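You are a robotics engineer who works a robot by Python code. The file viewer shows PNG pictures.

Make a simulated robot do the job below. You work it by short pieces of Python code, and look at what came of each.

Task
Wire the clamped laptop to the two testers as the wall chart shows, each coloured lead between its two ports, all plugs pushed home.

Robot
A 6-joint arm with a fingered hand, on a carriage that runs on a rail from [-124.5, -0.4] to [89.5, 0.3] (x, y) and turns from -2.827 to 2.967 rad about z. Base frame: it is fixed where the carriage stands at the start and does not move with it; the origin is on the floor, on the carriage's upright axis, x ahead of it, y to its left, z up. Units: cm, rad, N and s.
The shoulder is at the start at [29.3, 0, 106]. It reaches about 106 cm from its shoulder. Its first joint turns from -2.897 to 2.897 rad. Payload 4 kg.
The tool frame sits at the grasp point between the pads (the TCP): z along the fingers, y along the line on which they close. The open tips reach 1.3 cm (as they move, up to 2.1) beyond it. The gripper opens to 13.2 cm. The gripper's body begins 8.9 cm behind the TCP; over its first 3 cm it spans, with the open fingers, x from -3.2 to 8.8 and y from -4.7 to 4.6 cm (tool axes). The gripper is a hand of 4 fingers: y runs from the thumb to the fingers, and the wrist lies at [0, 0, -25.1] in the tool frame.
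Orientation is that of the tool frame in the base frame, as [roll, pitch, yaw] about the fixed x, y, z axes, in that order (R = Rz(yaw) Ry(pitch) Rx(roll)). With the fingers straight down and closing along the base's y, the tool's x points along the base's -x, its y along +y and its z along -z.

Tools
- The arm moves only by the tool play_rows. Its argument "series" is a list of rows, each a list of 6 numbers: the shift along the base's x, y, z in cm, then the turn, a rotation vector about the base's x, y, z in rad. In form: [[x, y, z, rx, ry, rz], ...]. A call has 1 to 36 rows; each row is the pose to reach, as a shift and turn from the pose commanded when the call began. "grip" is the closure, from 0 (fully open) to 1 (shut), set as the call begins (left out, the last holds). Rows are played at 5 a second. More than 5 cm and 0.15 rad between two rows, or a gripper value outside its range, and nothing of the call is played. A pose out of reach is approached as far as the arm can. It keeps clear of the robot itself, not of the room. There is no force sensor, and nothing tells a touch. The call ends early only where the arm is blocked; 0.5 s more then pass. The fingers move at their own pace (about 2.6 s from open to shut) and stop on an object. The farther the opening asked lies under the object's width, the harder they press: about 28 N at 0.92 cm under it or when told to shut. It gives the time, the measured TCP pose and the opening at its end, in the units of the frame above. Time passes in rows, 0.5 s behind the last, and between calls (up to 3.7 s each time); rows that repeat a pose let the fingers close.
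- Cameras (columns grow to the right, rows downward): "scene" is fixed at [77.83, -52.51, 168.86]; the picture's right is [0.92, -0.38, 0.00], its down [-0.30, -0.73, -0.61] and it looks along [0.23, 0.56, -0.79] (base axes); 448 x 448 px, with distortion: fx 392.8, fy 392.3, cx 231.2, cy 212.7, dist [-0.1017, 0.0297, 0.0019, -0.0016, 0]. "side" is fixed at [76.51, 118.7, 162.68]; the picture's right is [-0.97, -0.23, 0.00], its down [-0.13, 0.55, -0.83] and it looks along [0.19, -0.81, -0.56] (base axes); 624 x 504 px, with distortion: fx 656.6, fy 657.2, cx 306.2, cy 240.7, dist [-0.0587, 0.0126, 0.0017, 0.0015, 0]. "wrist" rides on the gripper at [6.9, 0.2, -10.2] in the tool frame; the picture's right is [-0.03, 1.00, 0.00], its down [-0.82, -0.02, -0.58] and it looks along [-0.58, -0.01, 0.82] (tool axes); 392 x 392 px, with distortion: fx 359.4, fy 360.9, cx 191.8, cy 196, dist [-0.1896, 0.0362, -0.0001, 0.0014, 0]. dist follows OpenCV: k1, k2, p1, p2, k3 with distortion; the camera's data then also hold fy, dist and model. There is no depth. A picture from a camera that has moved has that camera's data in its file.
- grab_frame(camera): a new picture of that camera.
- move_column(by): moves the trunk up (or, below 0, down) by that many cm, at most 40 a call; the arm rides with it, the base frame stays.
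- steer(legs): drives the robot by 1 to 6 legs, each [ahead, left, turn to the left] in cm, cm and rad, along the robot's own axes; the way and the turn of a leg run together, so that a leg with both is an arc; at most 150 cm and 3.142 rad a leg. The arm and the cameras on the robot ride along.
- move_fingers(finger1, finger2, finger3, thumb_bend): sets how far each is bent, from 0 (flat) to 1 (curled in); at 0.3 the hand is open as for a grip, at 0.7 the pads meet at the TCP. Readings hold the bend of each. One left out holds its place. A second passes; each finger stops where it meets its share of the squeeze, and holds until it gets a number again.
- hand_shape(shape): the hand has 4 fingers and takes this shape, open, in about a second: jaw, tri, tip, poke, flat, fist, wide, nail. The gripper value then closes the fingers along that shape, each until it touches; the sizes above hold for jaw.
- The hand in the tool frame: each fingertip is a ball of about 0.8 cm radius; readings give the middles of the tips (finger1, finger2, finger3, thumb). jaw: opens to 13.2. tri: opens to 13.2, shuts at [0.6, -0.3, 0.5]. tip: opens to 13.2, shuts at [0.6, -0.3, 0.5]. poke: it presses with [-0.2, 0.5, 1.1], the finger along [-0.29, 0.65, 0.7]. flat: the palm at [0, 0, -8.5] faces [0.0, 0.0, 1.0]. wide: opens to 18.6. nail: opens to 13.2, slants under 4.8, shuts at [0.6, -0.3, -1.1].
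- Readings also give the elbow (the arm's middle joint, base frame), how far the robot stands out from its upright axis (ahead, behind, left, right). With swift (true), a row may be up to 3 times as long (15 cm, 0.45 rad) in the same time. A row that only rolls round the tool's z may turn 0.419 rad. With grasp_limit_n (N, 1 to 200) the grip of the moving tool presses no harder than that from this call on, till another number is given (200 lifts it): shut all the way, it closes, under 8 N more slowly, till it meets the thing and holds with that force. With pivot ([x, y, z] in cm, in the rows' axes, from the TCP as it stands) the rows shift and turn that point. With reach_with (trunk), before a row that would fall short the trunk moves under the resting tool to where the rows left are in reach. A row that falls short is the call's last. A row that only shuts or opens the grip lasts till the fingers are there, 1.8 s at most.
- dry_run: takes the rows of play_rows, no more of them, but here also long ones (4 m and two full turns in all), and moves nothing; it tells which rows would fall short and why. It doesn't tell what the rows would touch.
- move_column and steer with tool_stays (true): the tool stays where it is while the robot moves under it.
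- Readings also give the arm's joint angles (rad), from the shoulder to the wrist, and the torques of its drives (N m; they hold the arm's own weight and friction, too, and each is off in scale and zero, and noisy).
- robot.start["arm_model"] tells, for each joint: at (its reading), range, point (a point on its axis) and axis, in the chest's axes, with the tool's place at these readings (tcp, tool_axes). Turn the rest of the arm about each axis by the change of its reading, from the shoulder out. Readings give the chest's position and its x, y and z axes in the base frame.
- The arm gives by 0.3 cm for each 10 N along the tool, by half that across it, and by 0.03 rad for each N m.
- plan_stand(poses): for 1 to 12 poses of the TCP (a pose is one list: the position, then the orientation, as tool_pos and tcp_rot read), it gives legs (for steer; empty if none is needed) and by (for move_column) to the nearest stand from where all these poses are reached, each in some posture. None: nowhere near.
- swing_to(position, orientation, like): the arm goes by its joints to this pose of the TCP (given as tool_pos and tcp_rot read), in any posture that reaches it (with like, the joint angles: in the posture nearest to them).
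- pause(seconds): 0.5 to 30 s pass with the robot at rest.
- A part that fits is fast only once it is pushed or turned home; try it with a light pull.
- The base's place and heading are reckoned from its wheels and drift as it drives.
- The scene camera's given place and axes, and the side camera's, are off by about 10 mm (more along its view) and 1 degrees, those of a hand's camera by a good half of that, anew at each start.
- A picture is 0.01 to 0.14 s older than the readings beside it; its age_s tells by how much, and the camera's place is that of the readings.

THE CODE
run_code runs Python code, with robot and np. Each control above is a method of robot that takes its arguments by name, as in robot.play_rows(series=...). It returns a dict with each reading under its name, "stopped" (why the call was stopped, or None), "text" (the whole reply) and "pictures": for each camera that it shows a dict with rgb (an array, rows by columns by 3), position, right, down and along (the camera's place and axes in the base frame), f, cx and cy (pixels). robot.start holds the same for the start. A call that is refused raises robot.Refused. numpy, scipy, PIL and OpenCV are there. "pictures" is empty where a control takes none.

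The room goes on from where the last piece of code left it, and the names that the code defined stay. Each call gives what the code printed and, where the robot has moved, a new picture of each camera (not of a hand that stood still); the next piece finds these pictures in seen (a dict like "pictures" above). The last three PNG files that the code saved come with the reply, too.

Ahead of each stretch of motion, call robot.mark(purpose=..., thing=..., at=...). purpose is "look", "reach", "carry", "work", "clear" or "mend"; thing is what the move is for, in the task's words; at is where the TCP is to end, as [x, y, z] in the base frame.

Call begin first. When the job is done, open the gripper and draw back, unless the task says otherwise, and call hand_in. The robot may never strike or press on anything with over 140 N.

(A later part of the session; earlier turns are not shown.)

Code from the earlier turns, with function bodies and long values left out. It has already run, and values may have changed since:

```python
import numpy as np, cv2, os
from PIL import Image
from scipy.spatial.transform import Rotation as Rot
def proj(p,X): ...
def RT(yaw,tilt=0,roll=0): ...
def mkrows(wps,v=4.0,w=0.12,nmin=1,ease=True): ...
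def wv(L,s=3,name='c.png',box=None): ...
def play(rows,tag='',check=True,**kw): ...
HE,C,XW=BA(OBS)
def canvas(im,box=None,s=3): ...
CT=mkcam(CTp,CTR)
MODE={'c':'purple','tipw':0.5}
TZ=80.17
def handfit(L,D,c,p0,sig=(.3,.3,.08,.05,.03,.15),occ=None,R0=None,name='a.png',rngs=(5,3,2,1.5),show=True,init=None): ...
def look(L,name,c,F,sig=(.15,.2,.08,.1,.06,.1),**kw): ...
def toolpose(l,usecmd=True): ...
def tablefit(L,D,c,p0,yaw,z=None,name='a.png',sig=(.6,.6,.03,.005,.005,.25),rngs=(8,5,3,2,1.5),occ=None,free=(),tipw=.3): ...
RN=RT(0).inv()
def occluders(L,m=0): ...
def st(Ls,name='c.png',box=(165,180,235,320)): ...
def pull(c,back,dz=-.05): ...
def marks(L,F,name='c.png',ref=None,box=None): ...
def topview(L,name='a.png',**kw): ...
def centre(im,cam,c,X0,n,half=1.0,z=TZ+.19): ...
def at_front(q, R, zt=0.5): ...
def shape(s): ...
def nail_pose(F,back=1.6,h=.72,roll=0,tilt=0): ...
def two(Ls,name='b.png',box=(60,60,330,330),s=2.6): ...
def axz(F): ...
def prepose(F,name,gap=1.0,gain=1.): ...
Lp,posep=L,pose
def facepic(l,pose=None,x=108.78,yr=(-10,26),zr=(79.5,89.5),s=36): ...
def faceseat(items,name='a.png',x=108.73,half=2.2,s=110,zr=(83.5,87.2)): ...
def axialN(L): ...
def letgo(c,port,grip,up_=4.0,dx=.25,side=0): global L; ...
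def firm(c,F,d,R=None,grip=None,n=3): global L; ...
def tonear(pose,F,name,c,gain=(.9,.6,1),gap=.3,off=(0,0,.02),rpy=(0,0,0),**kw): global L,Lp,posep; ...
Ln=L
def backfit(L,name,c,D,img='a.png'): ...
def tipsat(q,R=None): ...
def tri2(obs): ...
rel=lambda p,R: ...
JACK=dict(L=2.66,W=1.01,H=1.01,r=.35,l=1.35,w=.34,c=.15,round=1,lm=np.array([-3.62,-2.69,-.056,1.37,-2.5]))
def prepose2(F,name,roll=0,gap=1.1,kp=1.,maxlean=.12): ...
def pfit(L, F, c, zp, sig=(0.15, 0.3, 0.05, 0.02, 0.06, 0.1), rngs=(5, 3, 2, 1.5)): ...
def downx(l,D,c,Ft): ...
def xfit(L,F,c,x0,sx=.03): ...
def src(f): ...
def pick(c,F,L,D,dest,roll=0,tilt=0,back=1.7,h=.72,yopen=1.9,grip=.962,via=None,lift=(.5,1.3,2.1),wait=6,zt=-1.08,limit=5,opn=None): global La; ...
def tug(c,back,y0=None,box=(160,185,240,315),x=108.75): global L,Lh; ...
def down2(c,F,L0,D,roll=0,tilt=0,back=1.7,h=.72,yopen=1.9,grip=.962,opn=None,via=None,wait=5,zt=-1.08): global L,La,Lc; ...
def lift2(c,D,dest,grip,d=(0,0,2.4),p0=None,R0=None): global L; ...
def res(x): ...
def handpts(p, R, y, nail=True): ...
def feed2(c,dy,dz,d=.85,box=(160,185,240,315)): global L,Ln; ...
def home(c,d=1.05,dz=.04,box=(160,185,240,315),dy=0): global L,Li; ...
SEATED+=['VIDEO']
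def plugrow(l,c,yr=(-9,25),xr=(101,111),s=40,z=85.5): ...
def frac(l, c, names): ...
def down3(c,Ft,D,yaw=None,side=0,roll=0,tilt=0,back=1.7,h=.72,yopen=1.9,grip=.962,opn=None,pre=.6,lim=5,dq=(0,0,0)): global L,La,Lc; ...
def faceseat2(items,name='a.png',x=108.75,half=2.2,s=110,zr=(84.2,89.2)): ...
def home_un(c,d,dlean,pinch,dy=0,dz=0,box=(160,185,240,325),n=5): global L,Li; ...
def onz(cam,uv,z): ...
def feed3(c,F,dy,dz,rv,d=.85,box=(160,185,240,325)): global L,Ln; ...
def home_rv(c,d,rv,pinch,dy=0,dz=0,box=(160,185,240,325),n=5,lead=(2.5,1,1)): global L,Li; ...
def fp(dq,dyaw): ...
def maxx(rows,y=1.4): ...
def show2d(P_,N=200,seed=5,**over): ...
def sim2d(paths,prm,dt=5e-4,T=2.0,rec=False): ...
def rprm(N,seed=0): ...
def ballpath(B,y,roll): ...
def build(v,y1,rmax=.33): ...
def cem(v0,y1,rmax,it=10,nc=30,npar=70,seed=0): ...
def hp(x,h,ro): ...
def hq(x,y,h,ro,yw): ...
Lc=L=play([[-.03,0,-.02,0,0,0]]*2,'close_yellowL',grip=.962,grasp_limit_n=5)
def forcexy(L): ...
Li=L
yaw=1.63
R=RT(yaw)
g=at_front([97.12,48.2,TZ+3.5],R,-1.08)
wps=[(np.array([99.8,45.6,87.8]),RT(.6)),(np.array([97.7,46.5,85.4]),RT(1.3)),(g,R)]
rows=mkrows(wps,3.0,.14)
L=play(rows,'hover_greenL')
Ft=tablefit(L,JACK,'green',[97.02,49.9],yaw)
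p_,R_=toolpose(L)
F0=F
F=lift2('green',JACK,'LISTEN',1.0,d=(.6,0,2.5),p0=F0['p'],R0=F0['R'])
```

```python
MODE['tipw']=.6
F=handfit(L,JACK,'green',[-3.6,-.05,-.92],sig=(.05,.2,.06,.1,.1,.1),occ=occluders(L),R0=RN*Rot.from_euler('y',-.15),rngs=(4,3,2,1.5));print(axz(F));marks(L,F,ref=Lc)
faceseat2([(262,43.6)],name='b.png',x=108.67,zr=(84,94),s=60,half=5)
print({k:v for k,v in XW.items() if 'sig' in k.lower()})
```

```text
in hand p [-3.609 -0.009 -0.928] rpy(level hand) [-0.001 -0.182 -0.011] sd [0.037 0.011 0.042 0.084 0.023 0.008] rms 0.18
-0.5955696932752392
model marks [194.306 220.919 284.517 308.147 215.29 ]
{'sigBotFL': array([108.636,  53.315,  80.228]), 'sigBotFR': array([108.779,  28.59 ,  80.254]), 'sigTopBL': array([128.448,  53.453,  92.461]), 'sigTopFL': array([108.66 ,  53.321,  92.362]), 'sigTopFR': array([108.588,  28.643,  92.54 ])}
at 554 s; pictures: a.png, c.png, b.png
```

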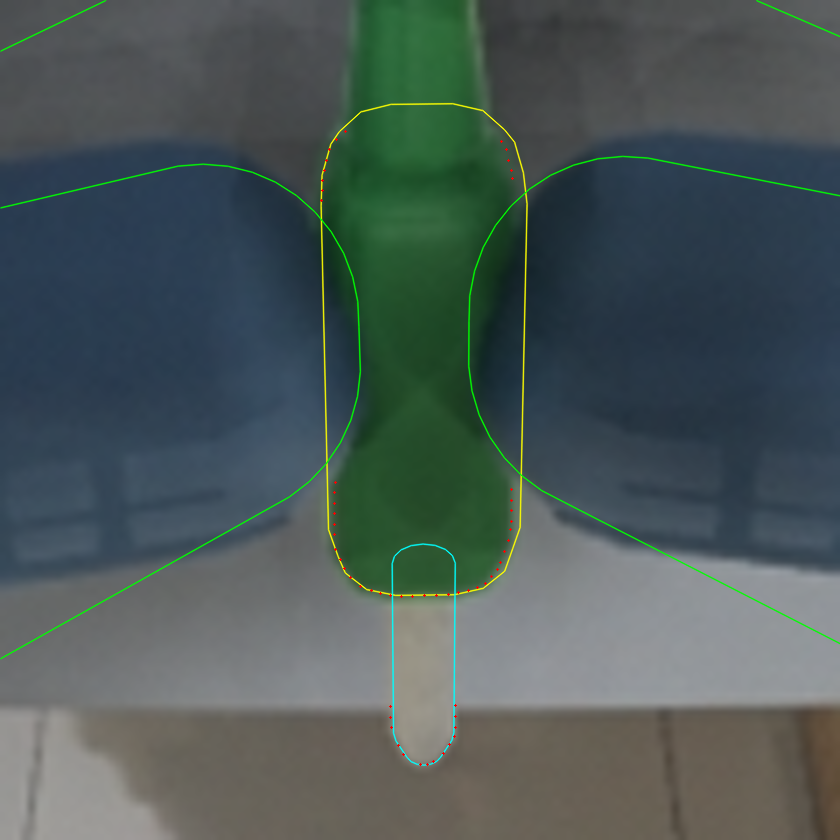

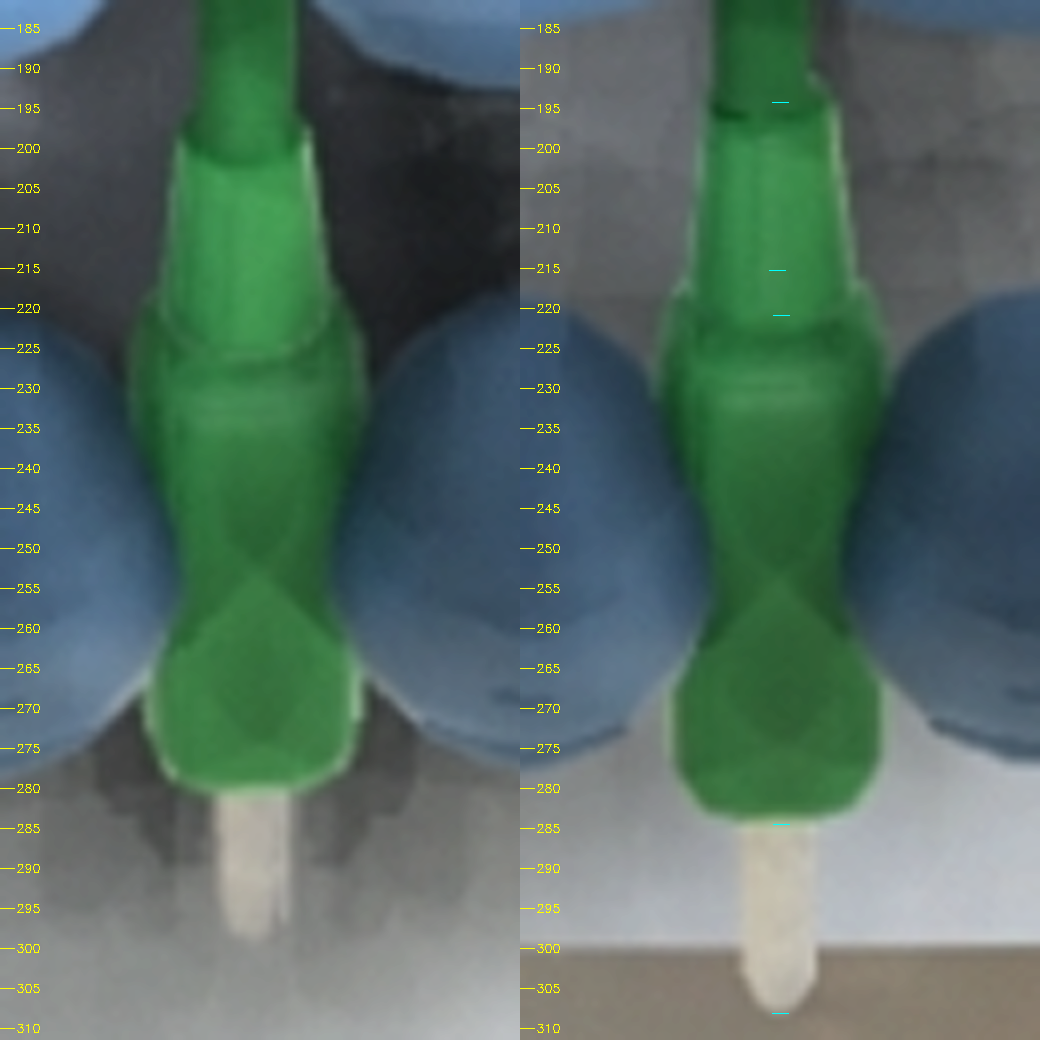

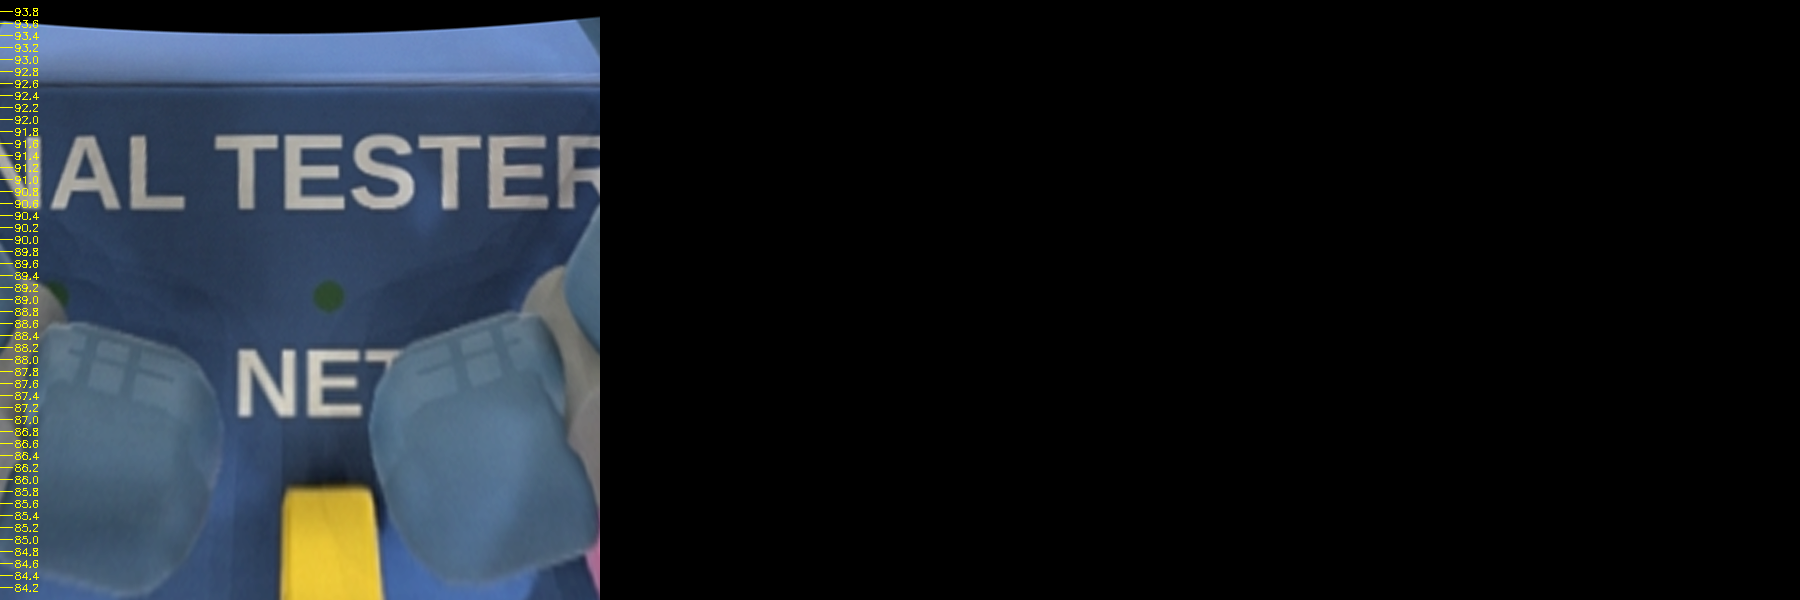

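```python
Lb=L
p1,R1=prepose2(F,'LISTEN',roll=-.08,gap=1.2,maxlean=.15);print(p1,(R1*RT(0).inv()).as_euler('xyz'))
wps=[(np.array([98.4,46.5,84.3]),RT(1.25,-.03)),(np.array([100.2,47.3,84.9]),RT(.5,-.1,-.05)),(p1,R1)]
rows=mkrows(wps,2.0,.13);print(len(rows),maxx(rows,1.0))
L=play(rows,'pre_greenL');print(forcexy(L));MODE['tipw']=.4
pose,F=look(L,'LISTEN','green',F,sig=(.05,.2,.06,.1,.08,.1),skip=SEATED);marks(L,F,ref=Lb)
```

```text
[102.414  47.735  84.903] [-0.081  0.15  -0.001]
15 [102.5 102.8 103.2 103.5 103.7 103.9 104.  104.1 104.2 104.3 104.4 104.5 105.  105.3 105.5]
{'stopped': None, 'time': 557.6, 'tool_pos': [102.33, 47.77, 84.88], 'tcp_rot': [-3.062, -0.148, 3.139], 'width': 0.02, 'bend': [0.77, 0.74, 0.73, 0.84], 'fingertips': [[1.75, 0.17, -1.11], [-1.81, 0.98, -1.08], [-1.75, -1.07, -1.15], [1.89, -0.38, -1.17]], 'joint angles': [-0.745, 1.03, 0.0, 1.045, 0.042, 1.229, -0.846], 'joint torques': [-0.52, -28.4, -0.41, -12.42, 0.1, 0.02, 0.01]}
cmd [102.414  47.735  84.903] meas-cmd [-0.084  0.035 -0.023] [0.001, -0.002, -0.001] log 267
[-0.6  0.5]
in hand p [-3.607 -0.071 -0.912] rpy(level hand) [ 0.001 -0.172  0.006] sd [0.039 0.039 0.047 0.089 0.068 0.022] rms 0.21
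port fit: tool [102.407  47.843  84.94 ] shift [0.007 0.097 0.017] sd [0.073 0.017 0.068] rot [-0. -0.  0.] dsize [-0.004  0.   ] n 16 rms 0.19
tip - port [-1.212  0.064  0.062] plug rpy [-0.078 -0.025  0.018] body front - face -2.56
model marks [194.556 221.086 284.264 307.591 215.234]
at 558 s; pictures: scene, wrist, side, a.png, b.png, c.png
```

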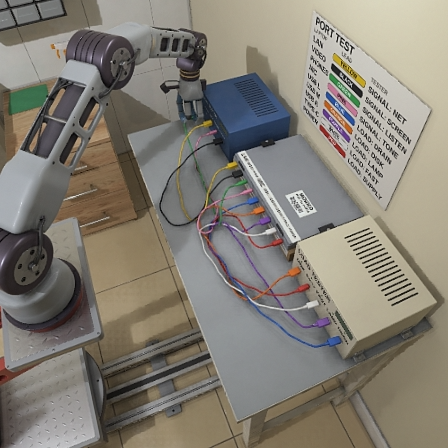

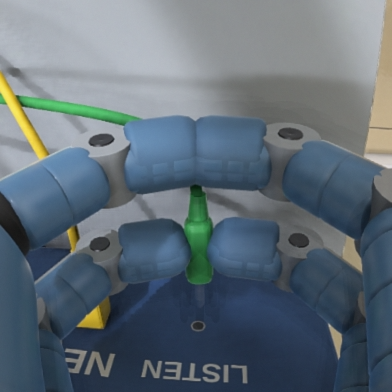

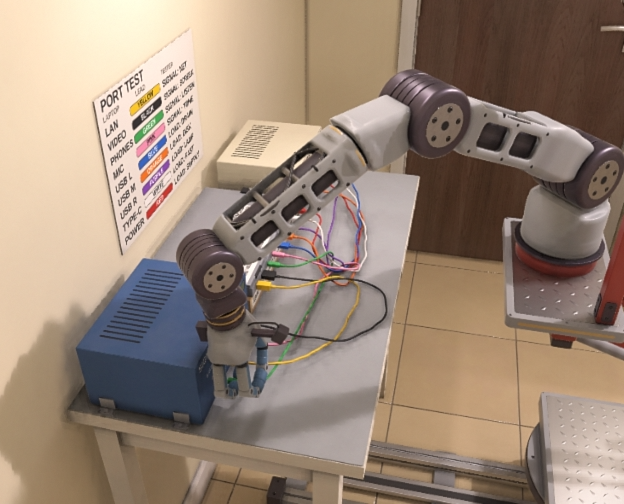

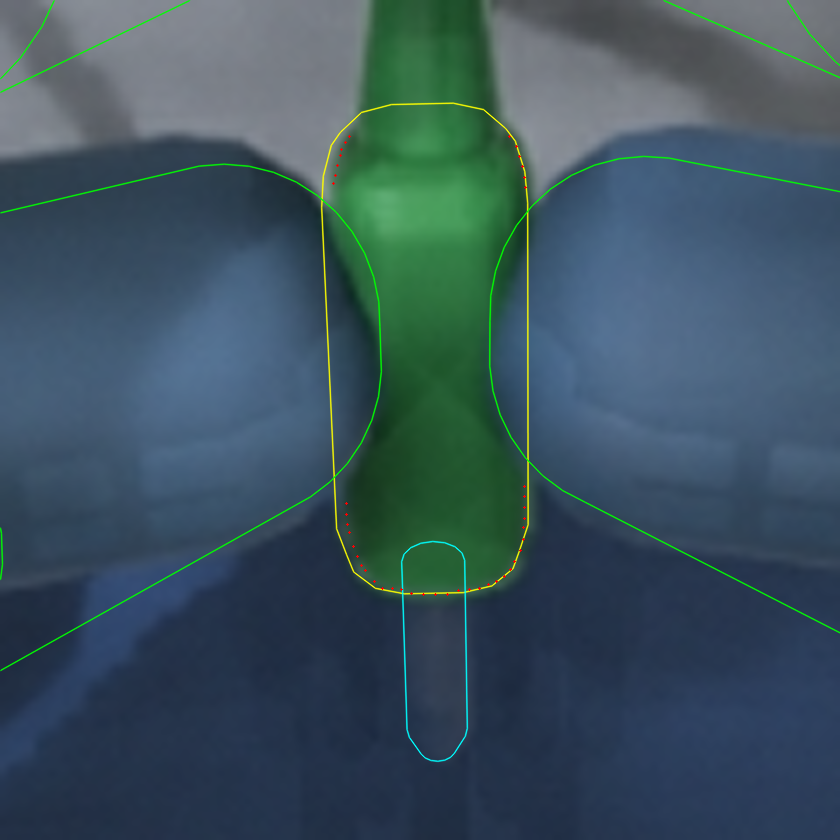

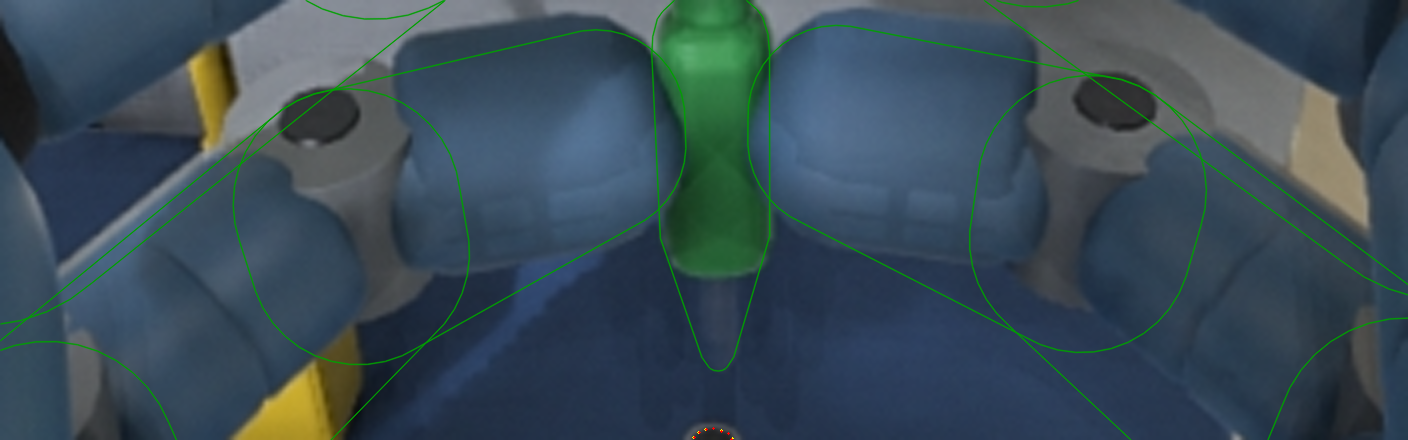

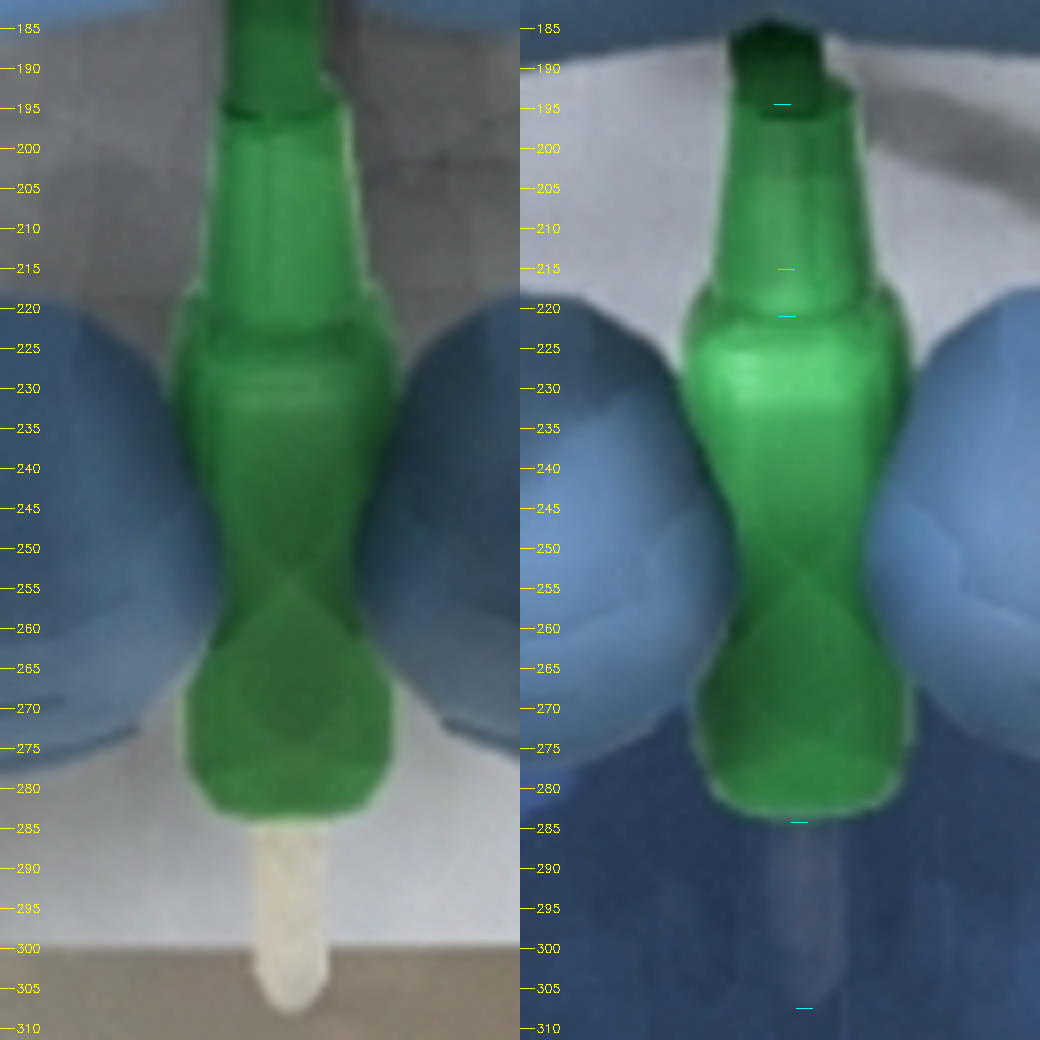

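```python
def enh(ls,box=(175,265,225,340),s=12,name='c.png',lo=20,hi=110):
    T_=[]
    for l in ls:
        im=l['p']['wrist']['rgb'].astype(np.float32);t,Tf=canvas(np.clip((im-lo)/(hi-lo)*255,0,255).astype(np.uint8),box,s)
        for v in range((box[1]//5+1)*5,box[3],5): y=int(round(Tf([0,v])[0,1]));cv2.line(t,(0,y),(14,y),(255,255,0),1);cv2.putText(t,str(v),(16,y+4),0,.4,(255,255,0),1)
        for u in range((box[0]//5+1)*5,box[2],5): x=int(round(Tf([u,0])[0,0]));cv2.line(t,(x,0),(x,14),(255,255,0),1);cv2.putText(t,str(u),(x-12,26),0,.4,(255,255,0),1)
        T_.append(t)
    Image.fromarray(np.hstack(T_)).save(name)
F['p'][1]+=.02
out=tonear(pose,F,'LISTEN','green',gain=(0,0,.7),gap=.28,off=(0,0,.01),skip=SEATED);print(forcexy(L))
enh([Lp,L]);print(proj(CT,F['p']+F['R'].apply([[1.35,0,0],[1.2,0,0],[1.66,0,0]])))
```

```text
{'stopped': None, 'time': 558.8, 'tool_pos': [103.34, 47.77, 84.9], 'tcp_rot': [-3.061, -0.146, 3.134], 'width': 0.02, 'bend': [0.77, 0.74, 0.73, 0.84], 'fingertips': [[1.75, 0.17, -1.11], [-1.81, 0.98, -1.08], [-1.75, -1.07, -1.15], [1.89, -0.38, -1.17]], 'joint angles': [-0.737, 1.049, 0.0, 1.004, 0.04, 1.25, -0.848], 'joint torques': [-0.34, -28.38, -0.27, -12.17, 0.22, -0.06, -0.03]}
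cmd [103.346  47.712  84.852] meas-cmd [-0.006  0.058  0.048] [0.0, -0.004, 0.006] log 268
in hand p [-3.608 -0.068 -0.911] rpy(level hand) [ 0.002 -0.172  0.007] sd [0.026 0.034 0.023 0.092 0.02  0.02 ] rms 0.19
pic move [ 0.902 -0.065  0.006] [-0.005 -0.     0.002] | read move [0.973 0.038 0.032] [-0.001 -0.001 -0.005] n 2119 rms 0.93
tip - port [-0.31   0.012  0.066] plug rpy [-0.081 -0.024  0.021] body front - face -1.66
port fit: tool [103.334  47.824  84.931] shift [-0.038  0.041 -0.025] sd [0.07  0.016 0.07 ] rot [-0.  0.  0.] dsize [-0.004  0.   ] n 13 rms 0.15
tip - port [-0.284  0.024  0.053] plug rpy [-0.078 -0.025  0.014] body front - face -1.63
model marks [194.59  221.112 284.259 307.565 215.245]
[-0.2  0.5]
[[199.524 305.471]
 [199.46  302.632]
 [199.654 311.233]]
at 559 s; pictures: scene, wrist, side, a.png, b.png, c.png
```

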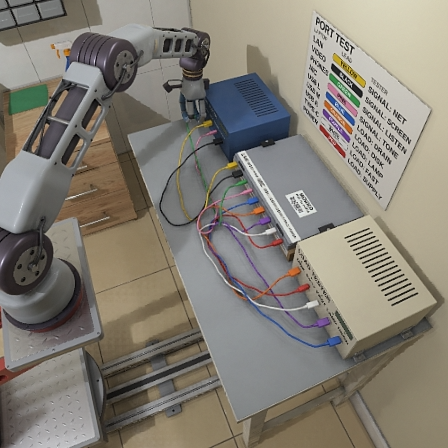

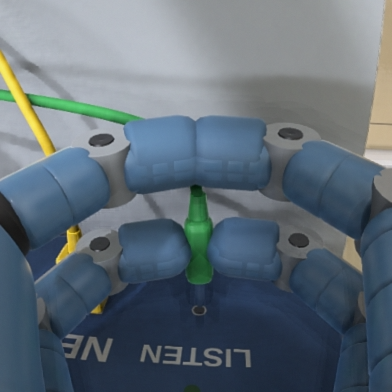

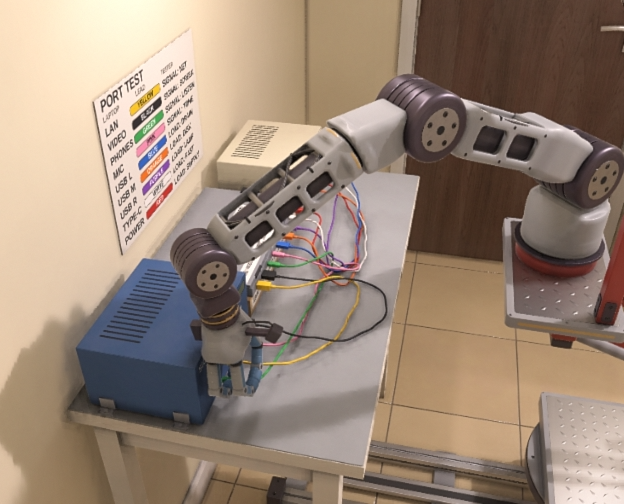

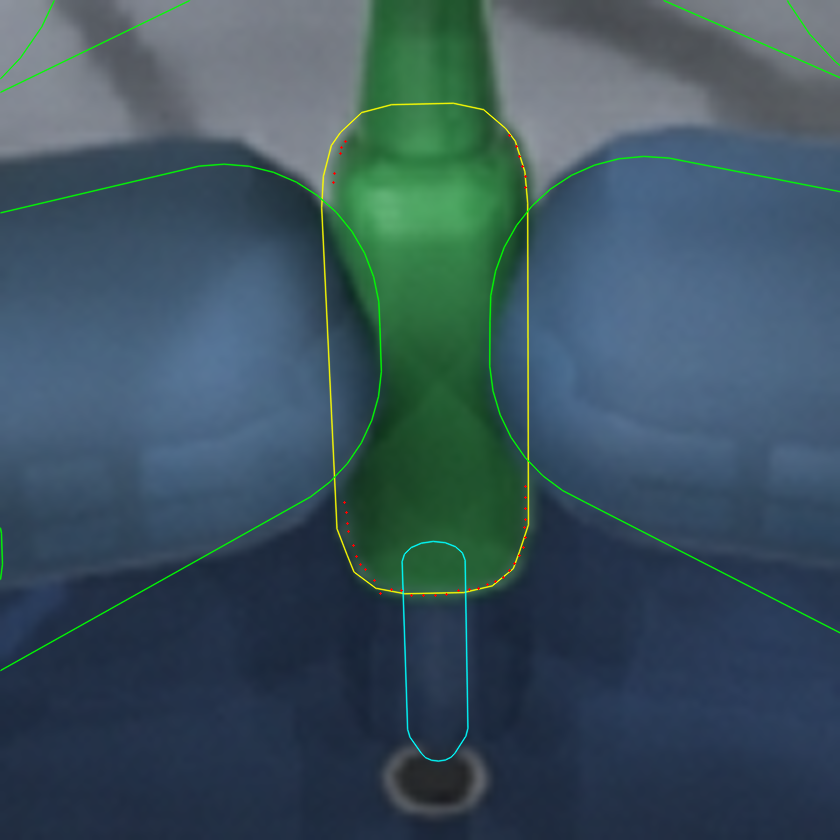

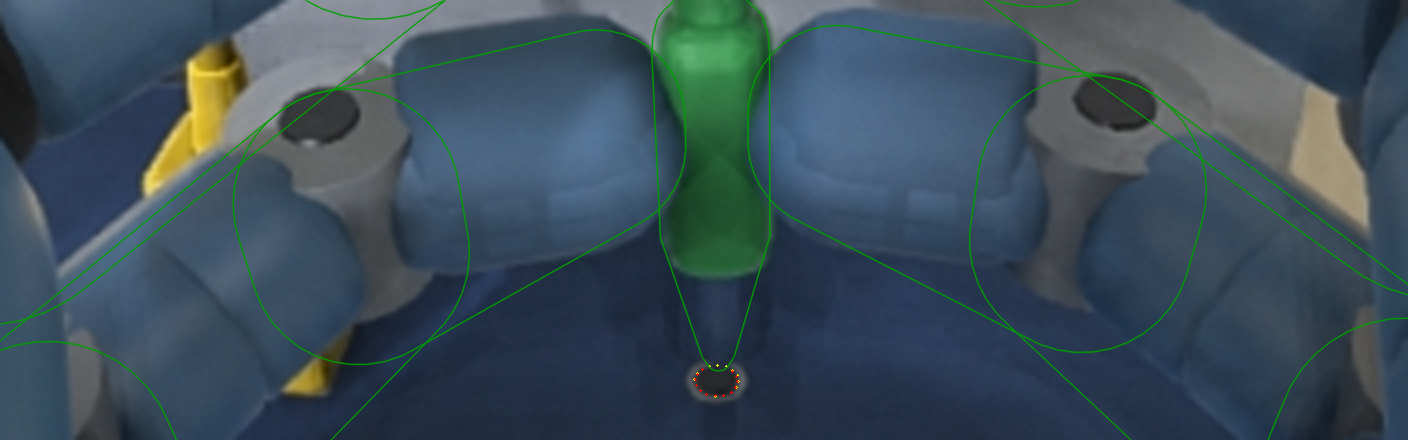

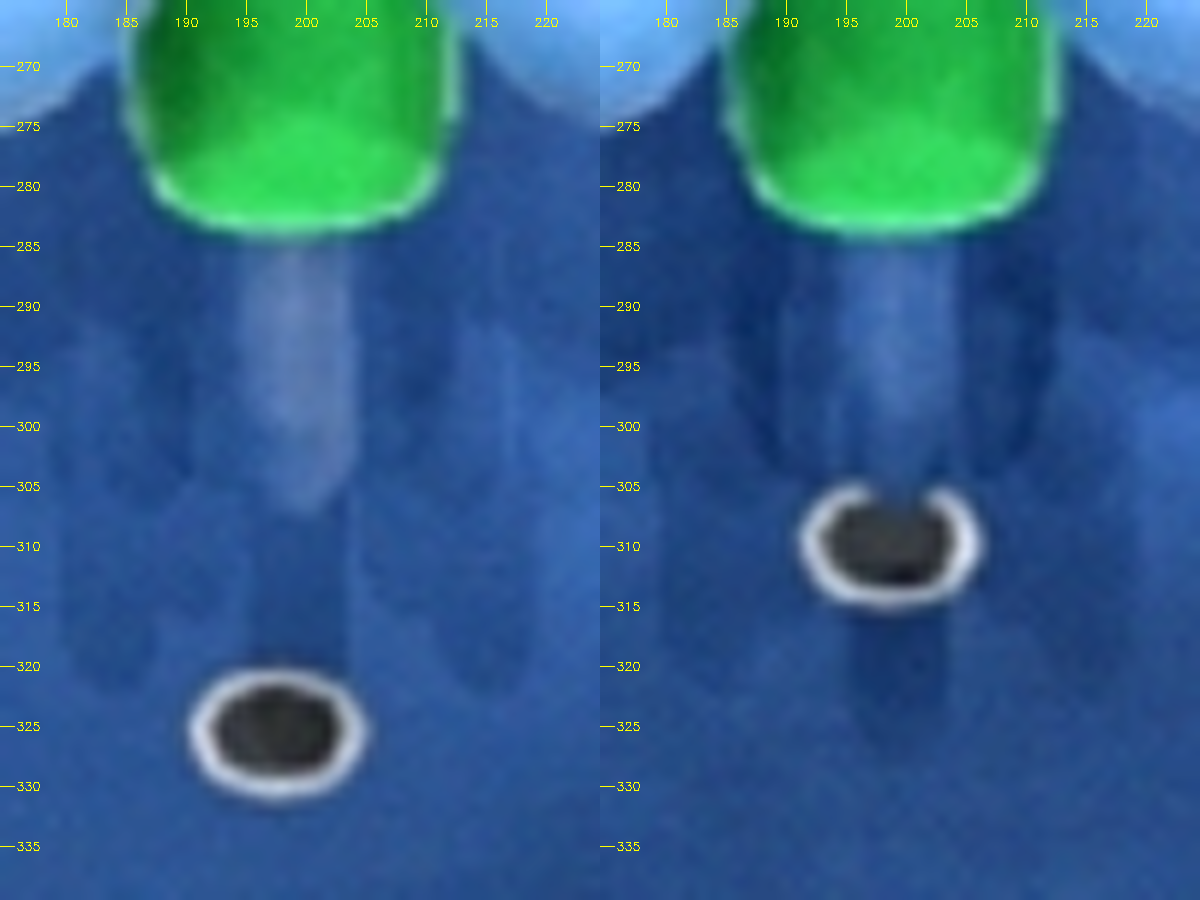

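```python
feed2('greenL',-.03,-.055,d=.88,box=(160,200,240,335));print(forcexy(L));enh([Ln,L],name='b.png')
```

```text
{'stopped': None, 'time': 560.5, 'tool_pos': [104.08, 47.71, 84.89], 'tcp_rot': [-3.058, -0.148, 3.134], 'width': 0.02, 'bend': [0.77, 0.74, 0.73, 0.84], 'fingertips': [[1.75, 0.17, -1.11], [-1.75, 0.97, -1.04], [-1.75, -1.07, -1.15], [1.89, -0.38, -1.17]], 'joint angles': [-0.73, 1.07, 0.0, 0.967, 0.038, 1.269, -0.855], 'joint torques': [1.41, -28.84, -0.24, -13.72, -0.34, -0.54, 0.07]}
cmd [104.226  47.682  84.817] meas-cmd [-0.146  0.028  0.073] [-0.003, -0.002, 0.006] log 269
moved [ 0.727 -0.062 -0.16 ] N 2.109375
[ 2.9 -0.1]
at 561 s; pictures: scene, wrist, side, c.png, b.png
```

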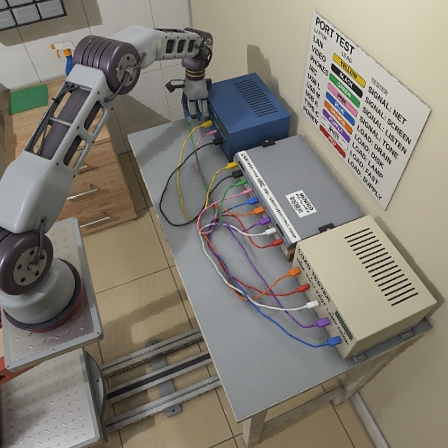

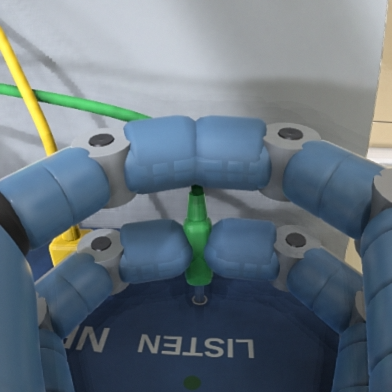

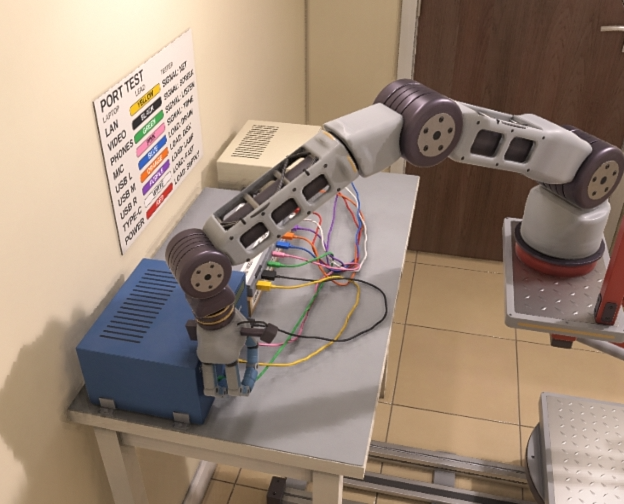

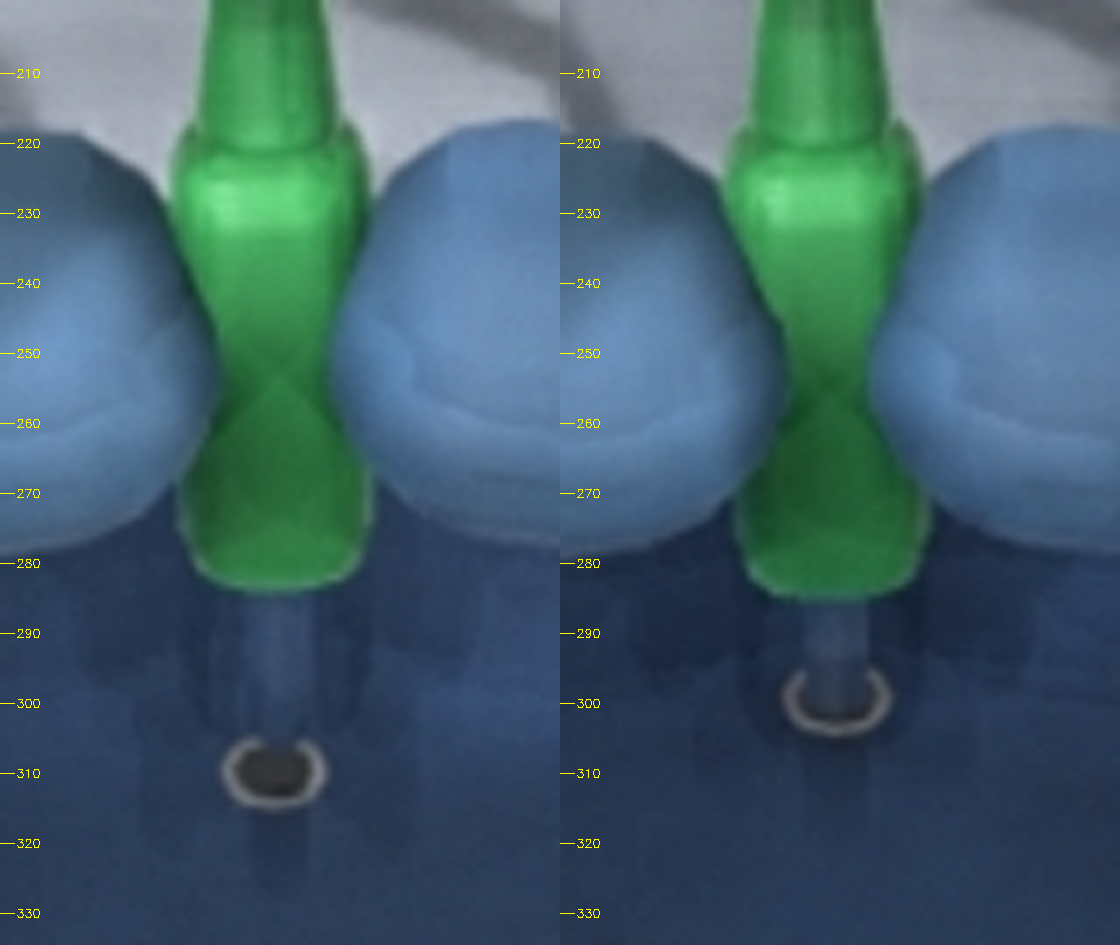

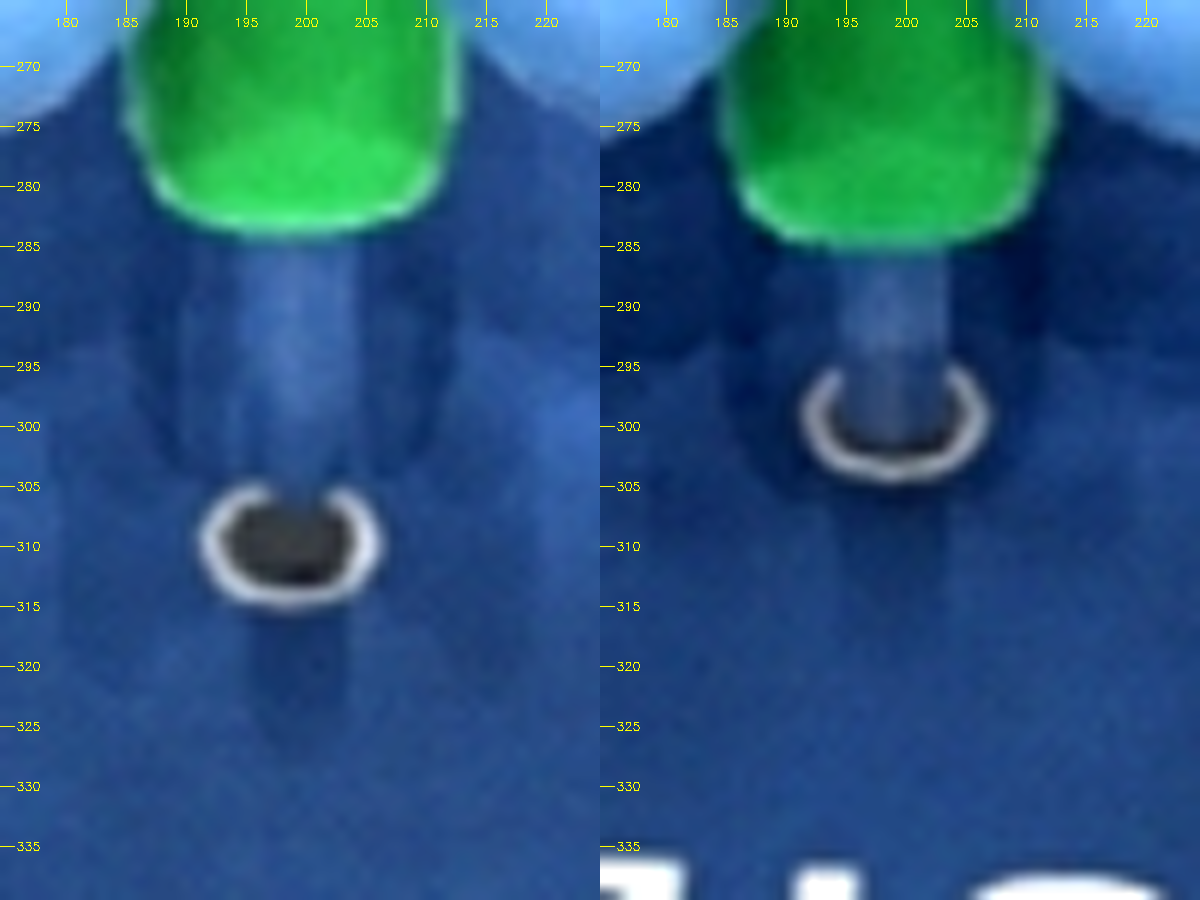

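```python
home_un('greenL',1.38,.08,[-1.8,0,-.6],dy=0,dz=.08,box=(160,190,240,325),n=6);print(forcexy(L))
p_,R_=toolpose(L);print(np.round(handpts(p_,R_,1.0)[:2],2))
faceseat2([(Li,47.8),(L,47.8),(128,38.6)],name='b.png',x=108.67,zr=(84.2,88.6))
```

```text
{'stopped': None, 'time': 562.4, 'tool_pos': [105.27, 47.78, 84.53], 'tcp_rot': [-3.06, -0.075, 3.135], 'width': 0.02, 'bend': [0.77, 0.74, 0.74, 0.84], 'fingertips': [[1.75, 0.17, -1.11], [-1.75, 0.97, -1.04], [-1.76, -1.0, -1.17], [1.89, -0.38, -1.17]], 'joint angles': [-0.735, 1.052, 0.0, 1.0, -0.01, 1.201, -0.827], 'joint torques': [5.58, -31.01, -0.39, -18.7, -1.56, -2.09, -0.03]}
cmd [105.638  47.682  84.749] meas-cmd [-0.368  0.098 -0.219] [-0.002, 0.005, 0.007] log 270
moved [ 1.082  0.006 -0.122] N 8.1640625
[11.3 -0.3]
[[[107.06  48.8   85.53]
  [107.14  50.8   86.49]
  [107.34  52.69  88.93]
  [107.62  51.59  92.73]]

 [[107.06  46.81  85.69]
  [107.14  44.98  86.96]
  [107.34  43.52  89.68]
  [107.62  45.22  93.25]]]
at 562 s; pictures: scene, wrist, side, c.png, b.png
```

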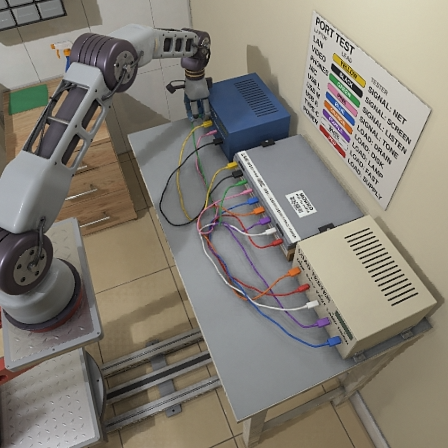

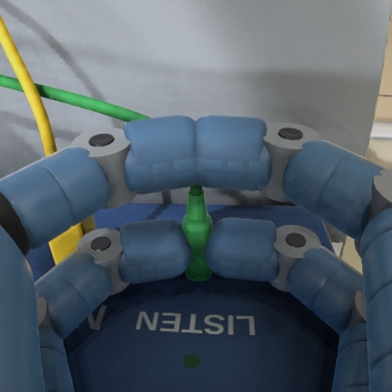

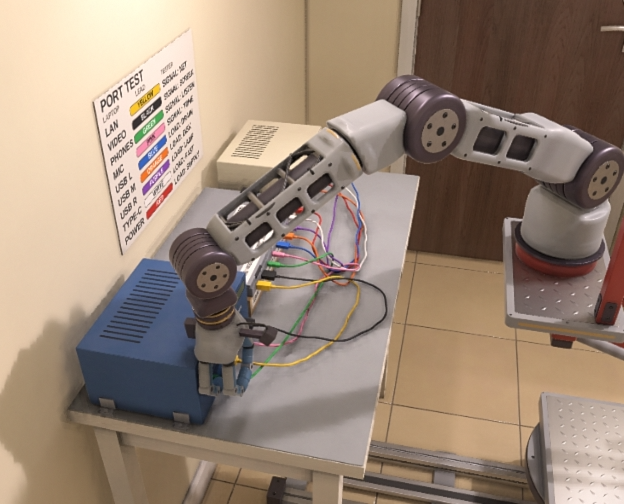

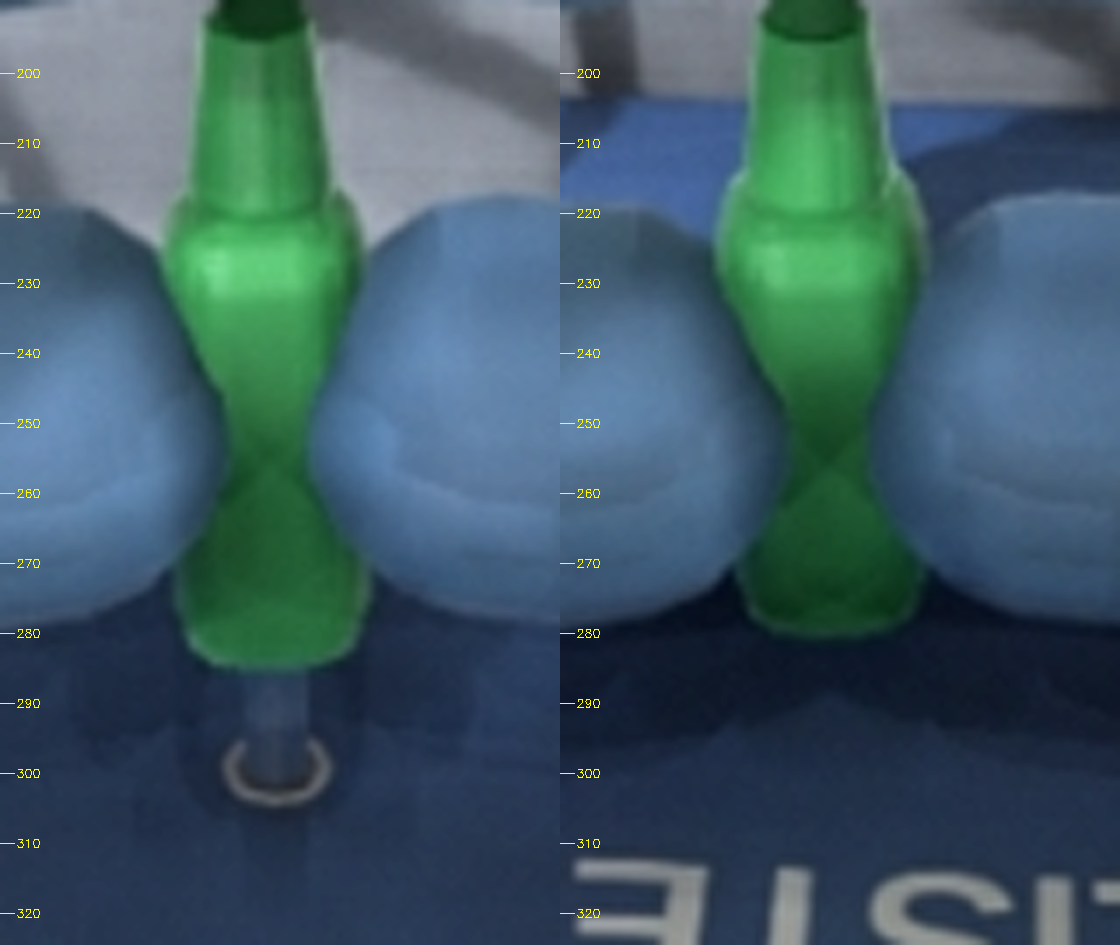

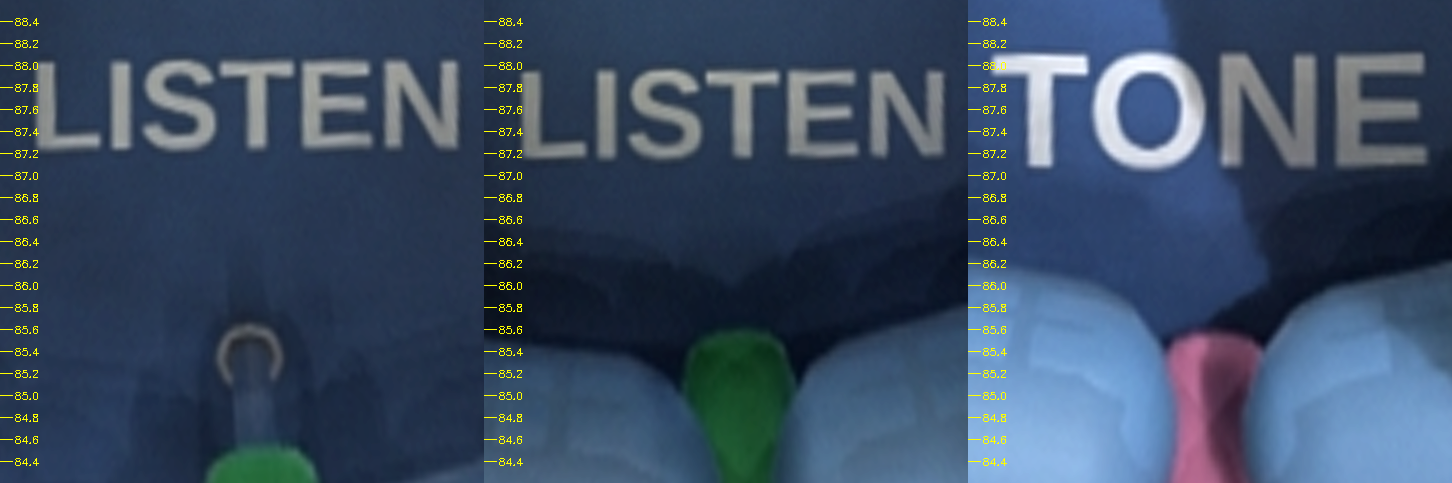

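```python
Lh=L;L=pull('green',.72,dz=-.08);print(forcexy(L));st([Lh,L],box=(160,190,240,325))
faceseat2([(Lh,47.8),(L,47.8)],name='b.png',x=108.67,zr=(84.2,88.6))
```

```text
{'stopped': None, 'time': 563.1, 'tool_pos': [105.1, 47.74, 84.68], 'tcp_rot': [-3.063, -0.068, 3.135], 'width': 0.02, 'bend': [0.77, 0.74, 0.74, 0.84], 'fingertips': [[1.75, 0.17, -1.11], [-1.75, 0.97, -1.04], [-1.76, -1.0, -1.17], [1.89, -0.38, -1.17]], 'joint angles': [-0.738, 1.044, 0.0, 1.018, -0.012, 1.183, -0.824], 'joint torques': [-0.19, -27.49, 0.21, -10.98, 0.23, 0.66, 0.07]}
cmd [104.918  47.682  84.669] meas-cmd [0.182 0.058 0.011] [0.001, -0.002, 0.006] log 271
[-2.1 -1.5]
at 563 s; pictures: scene, wrist, side, c.png, b.png
```

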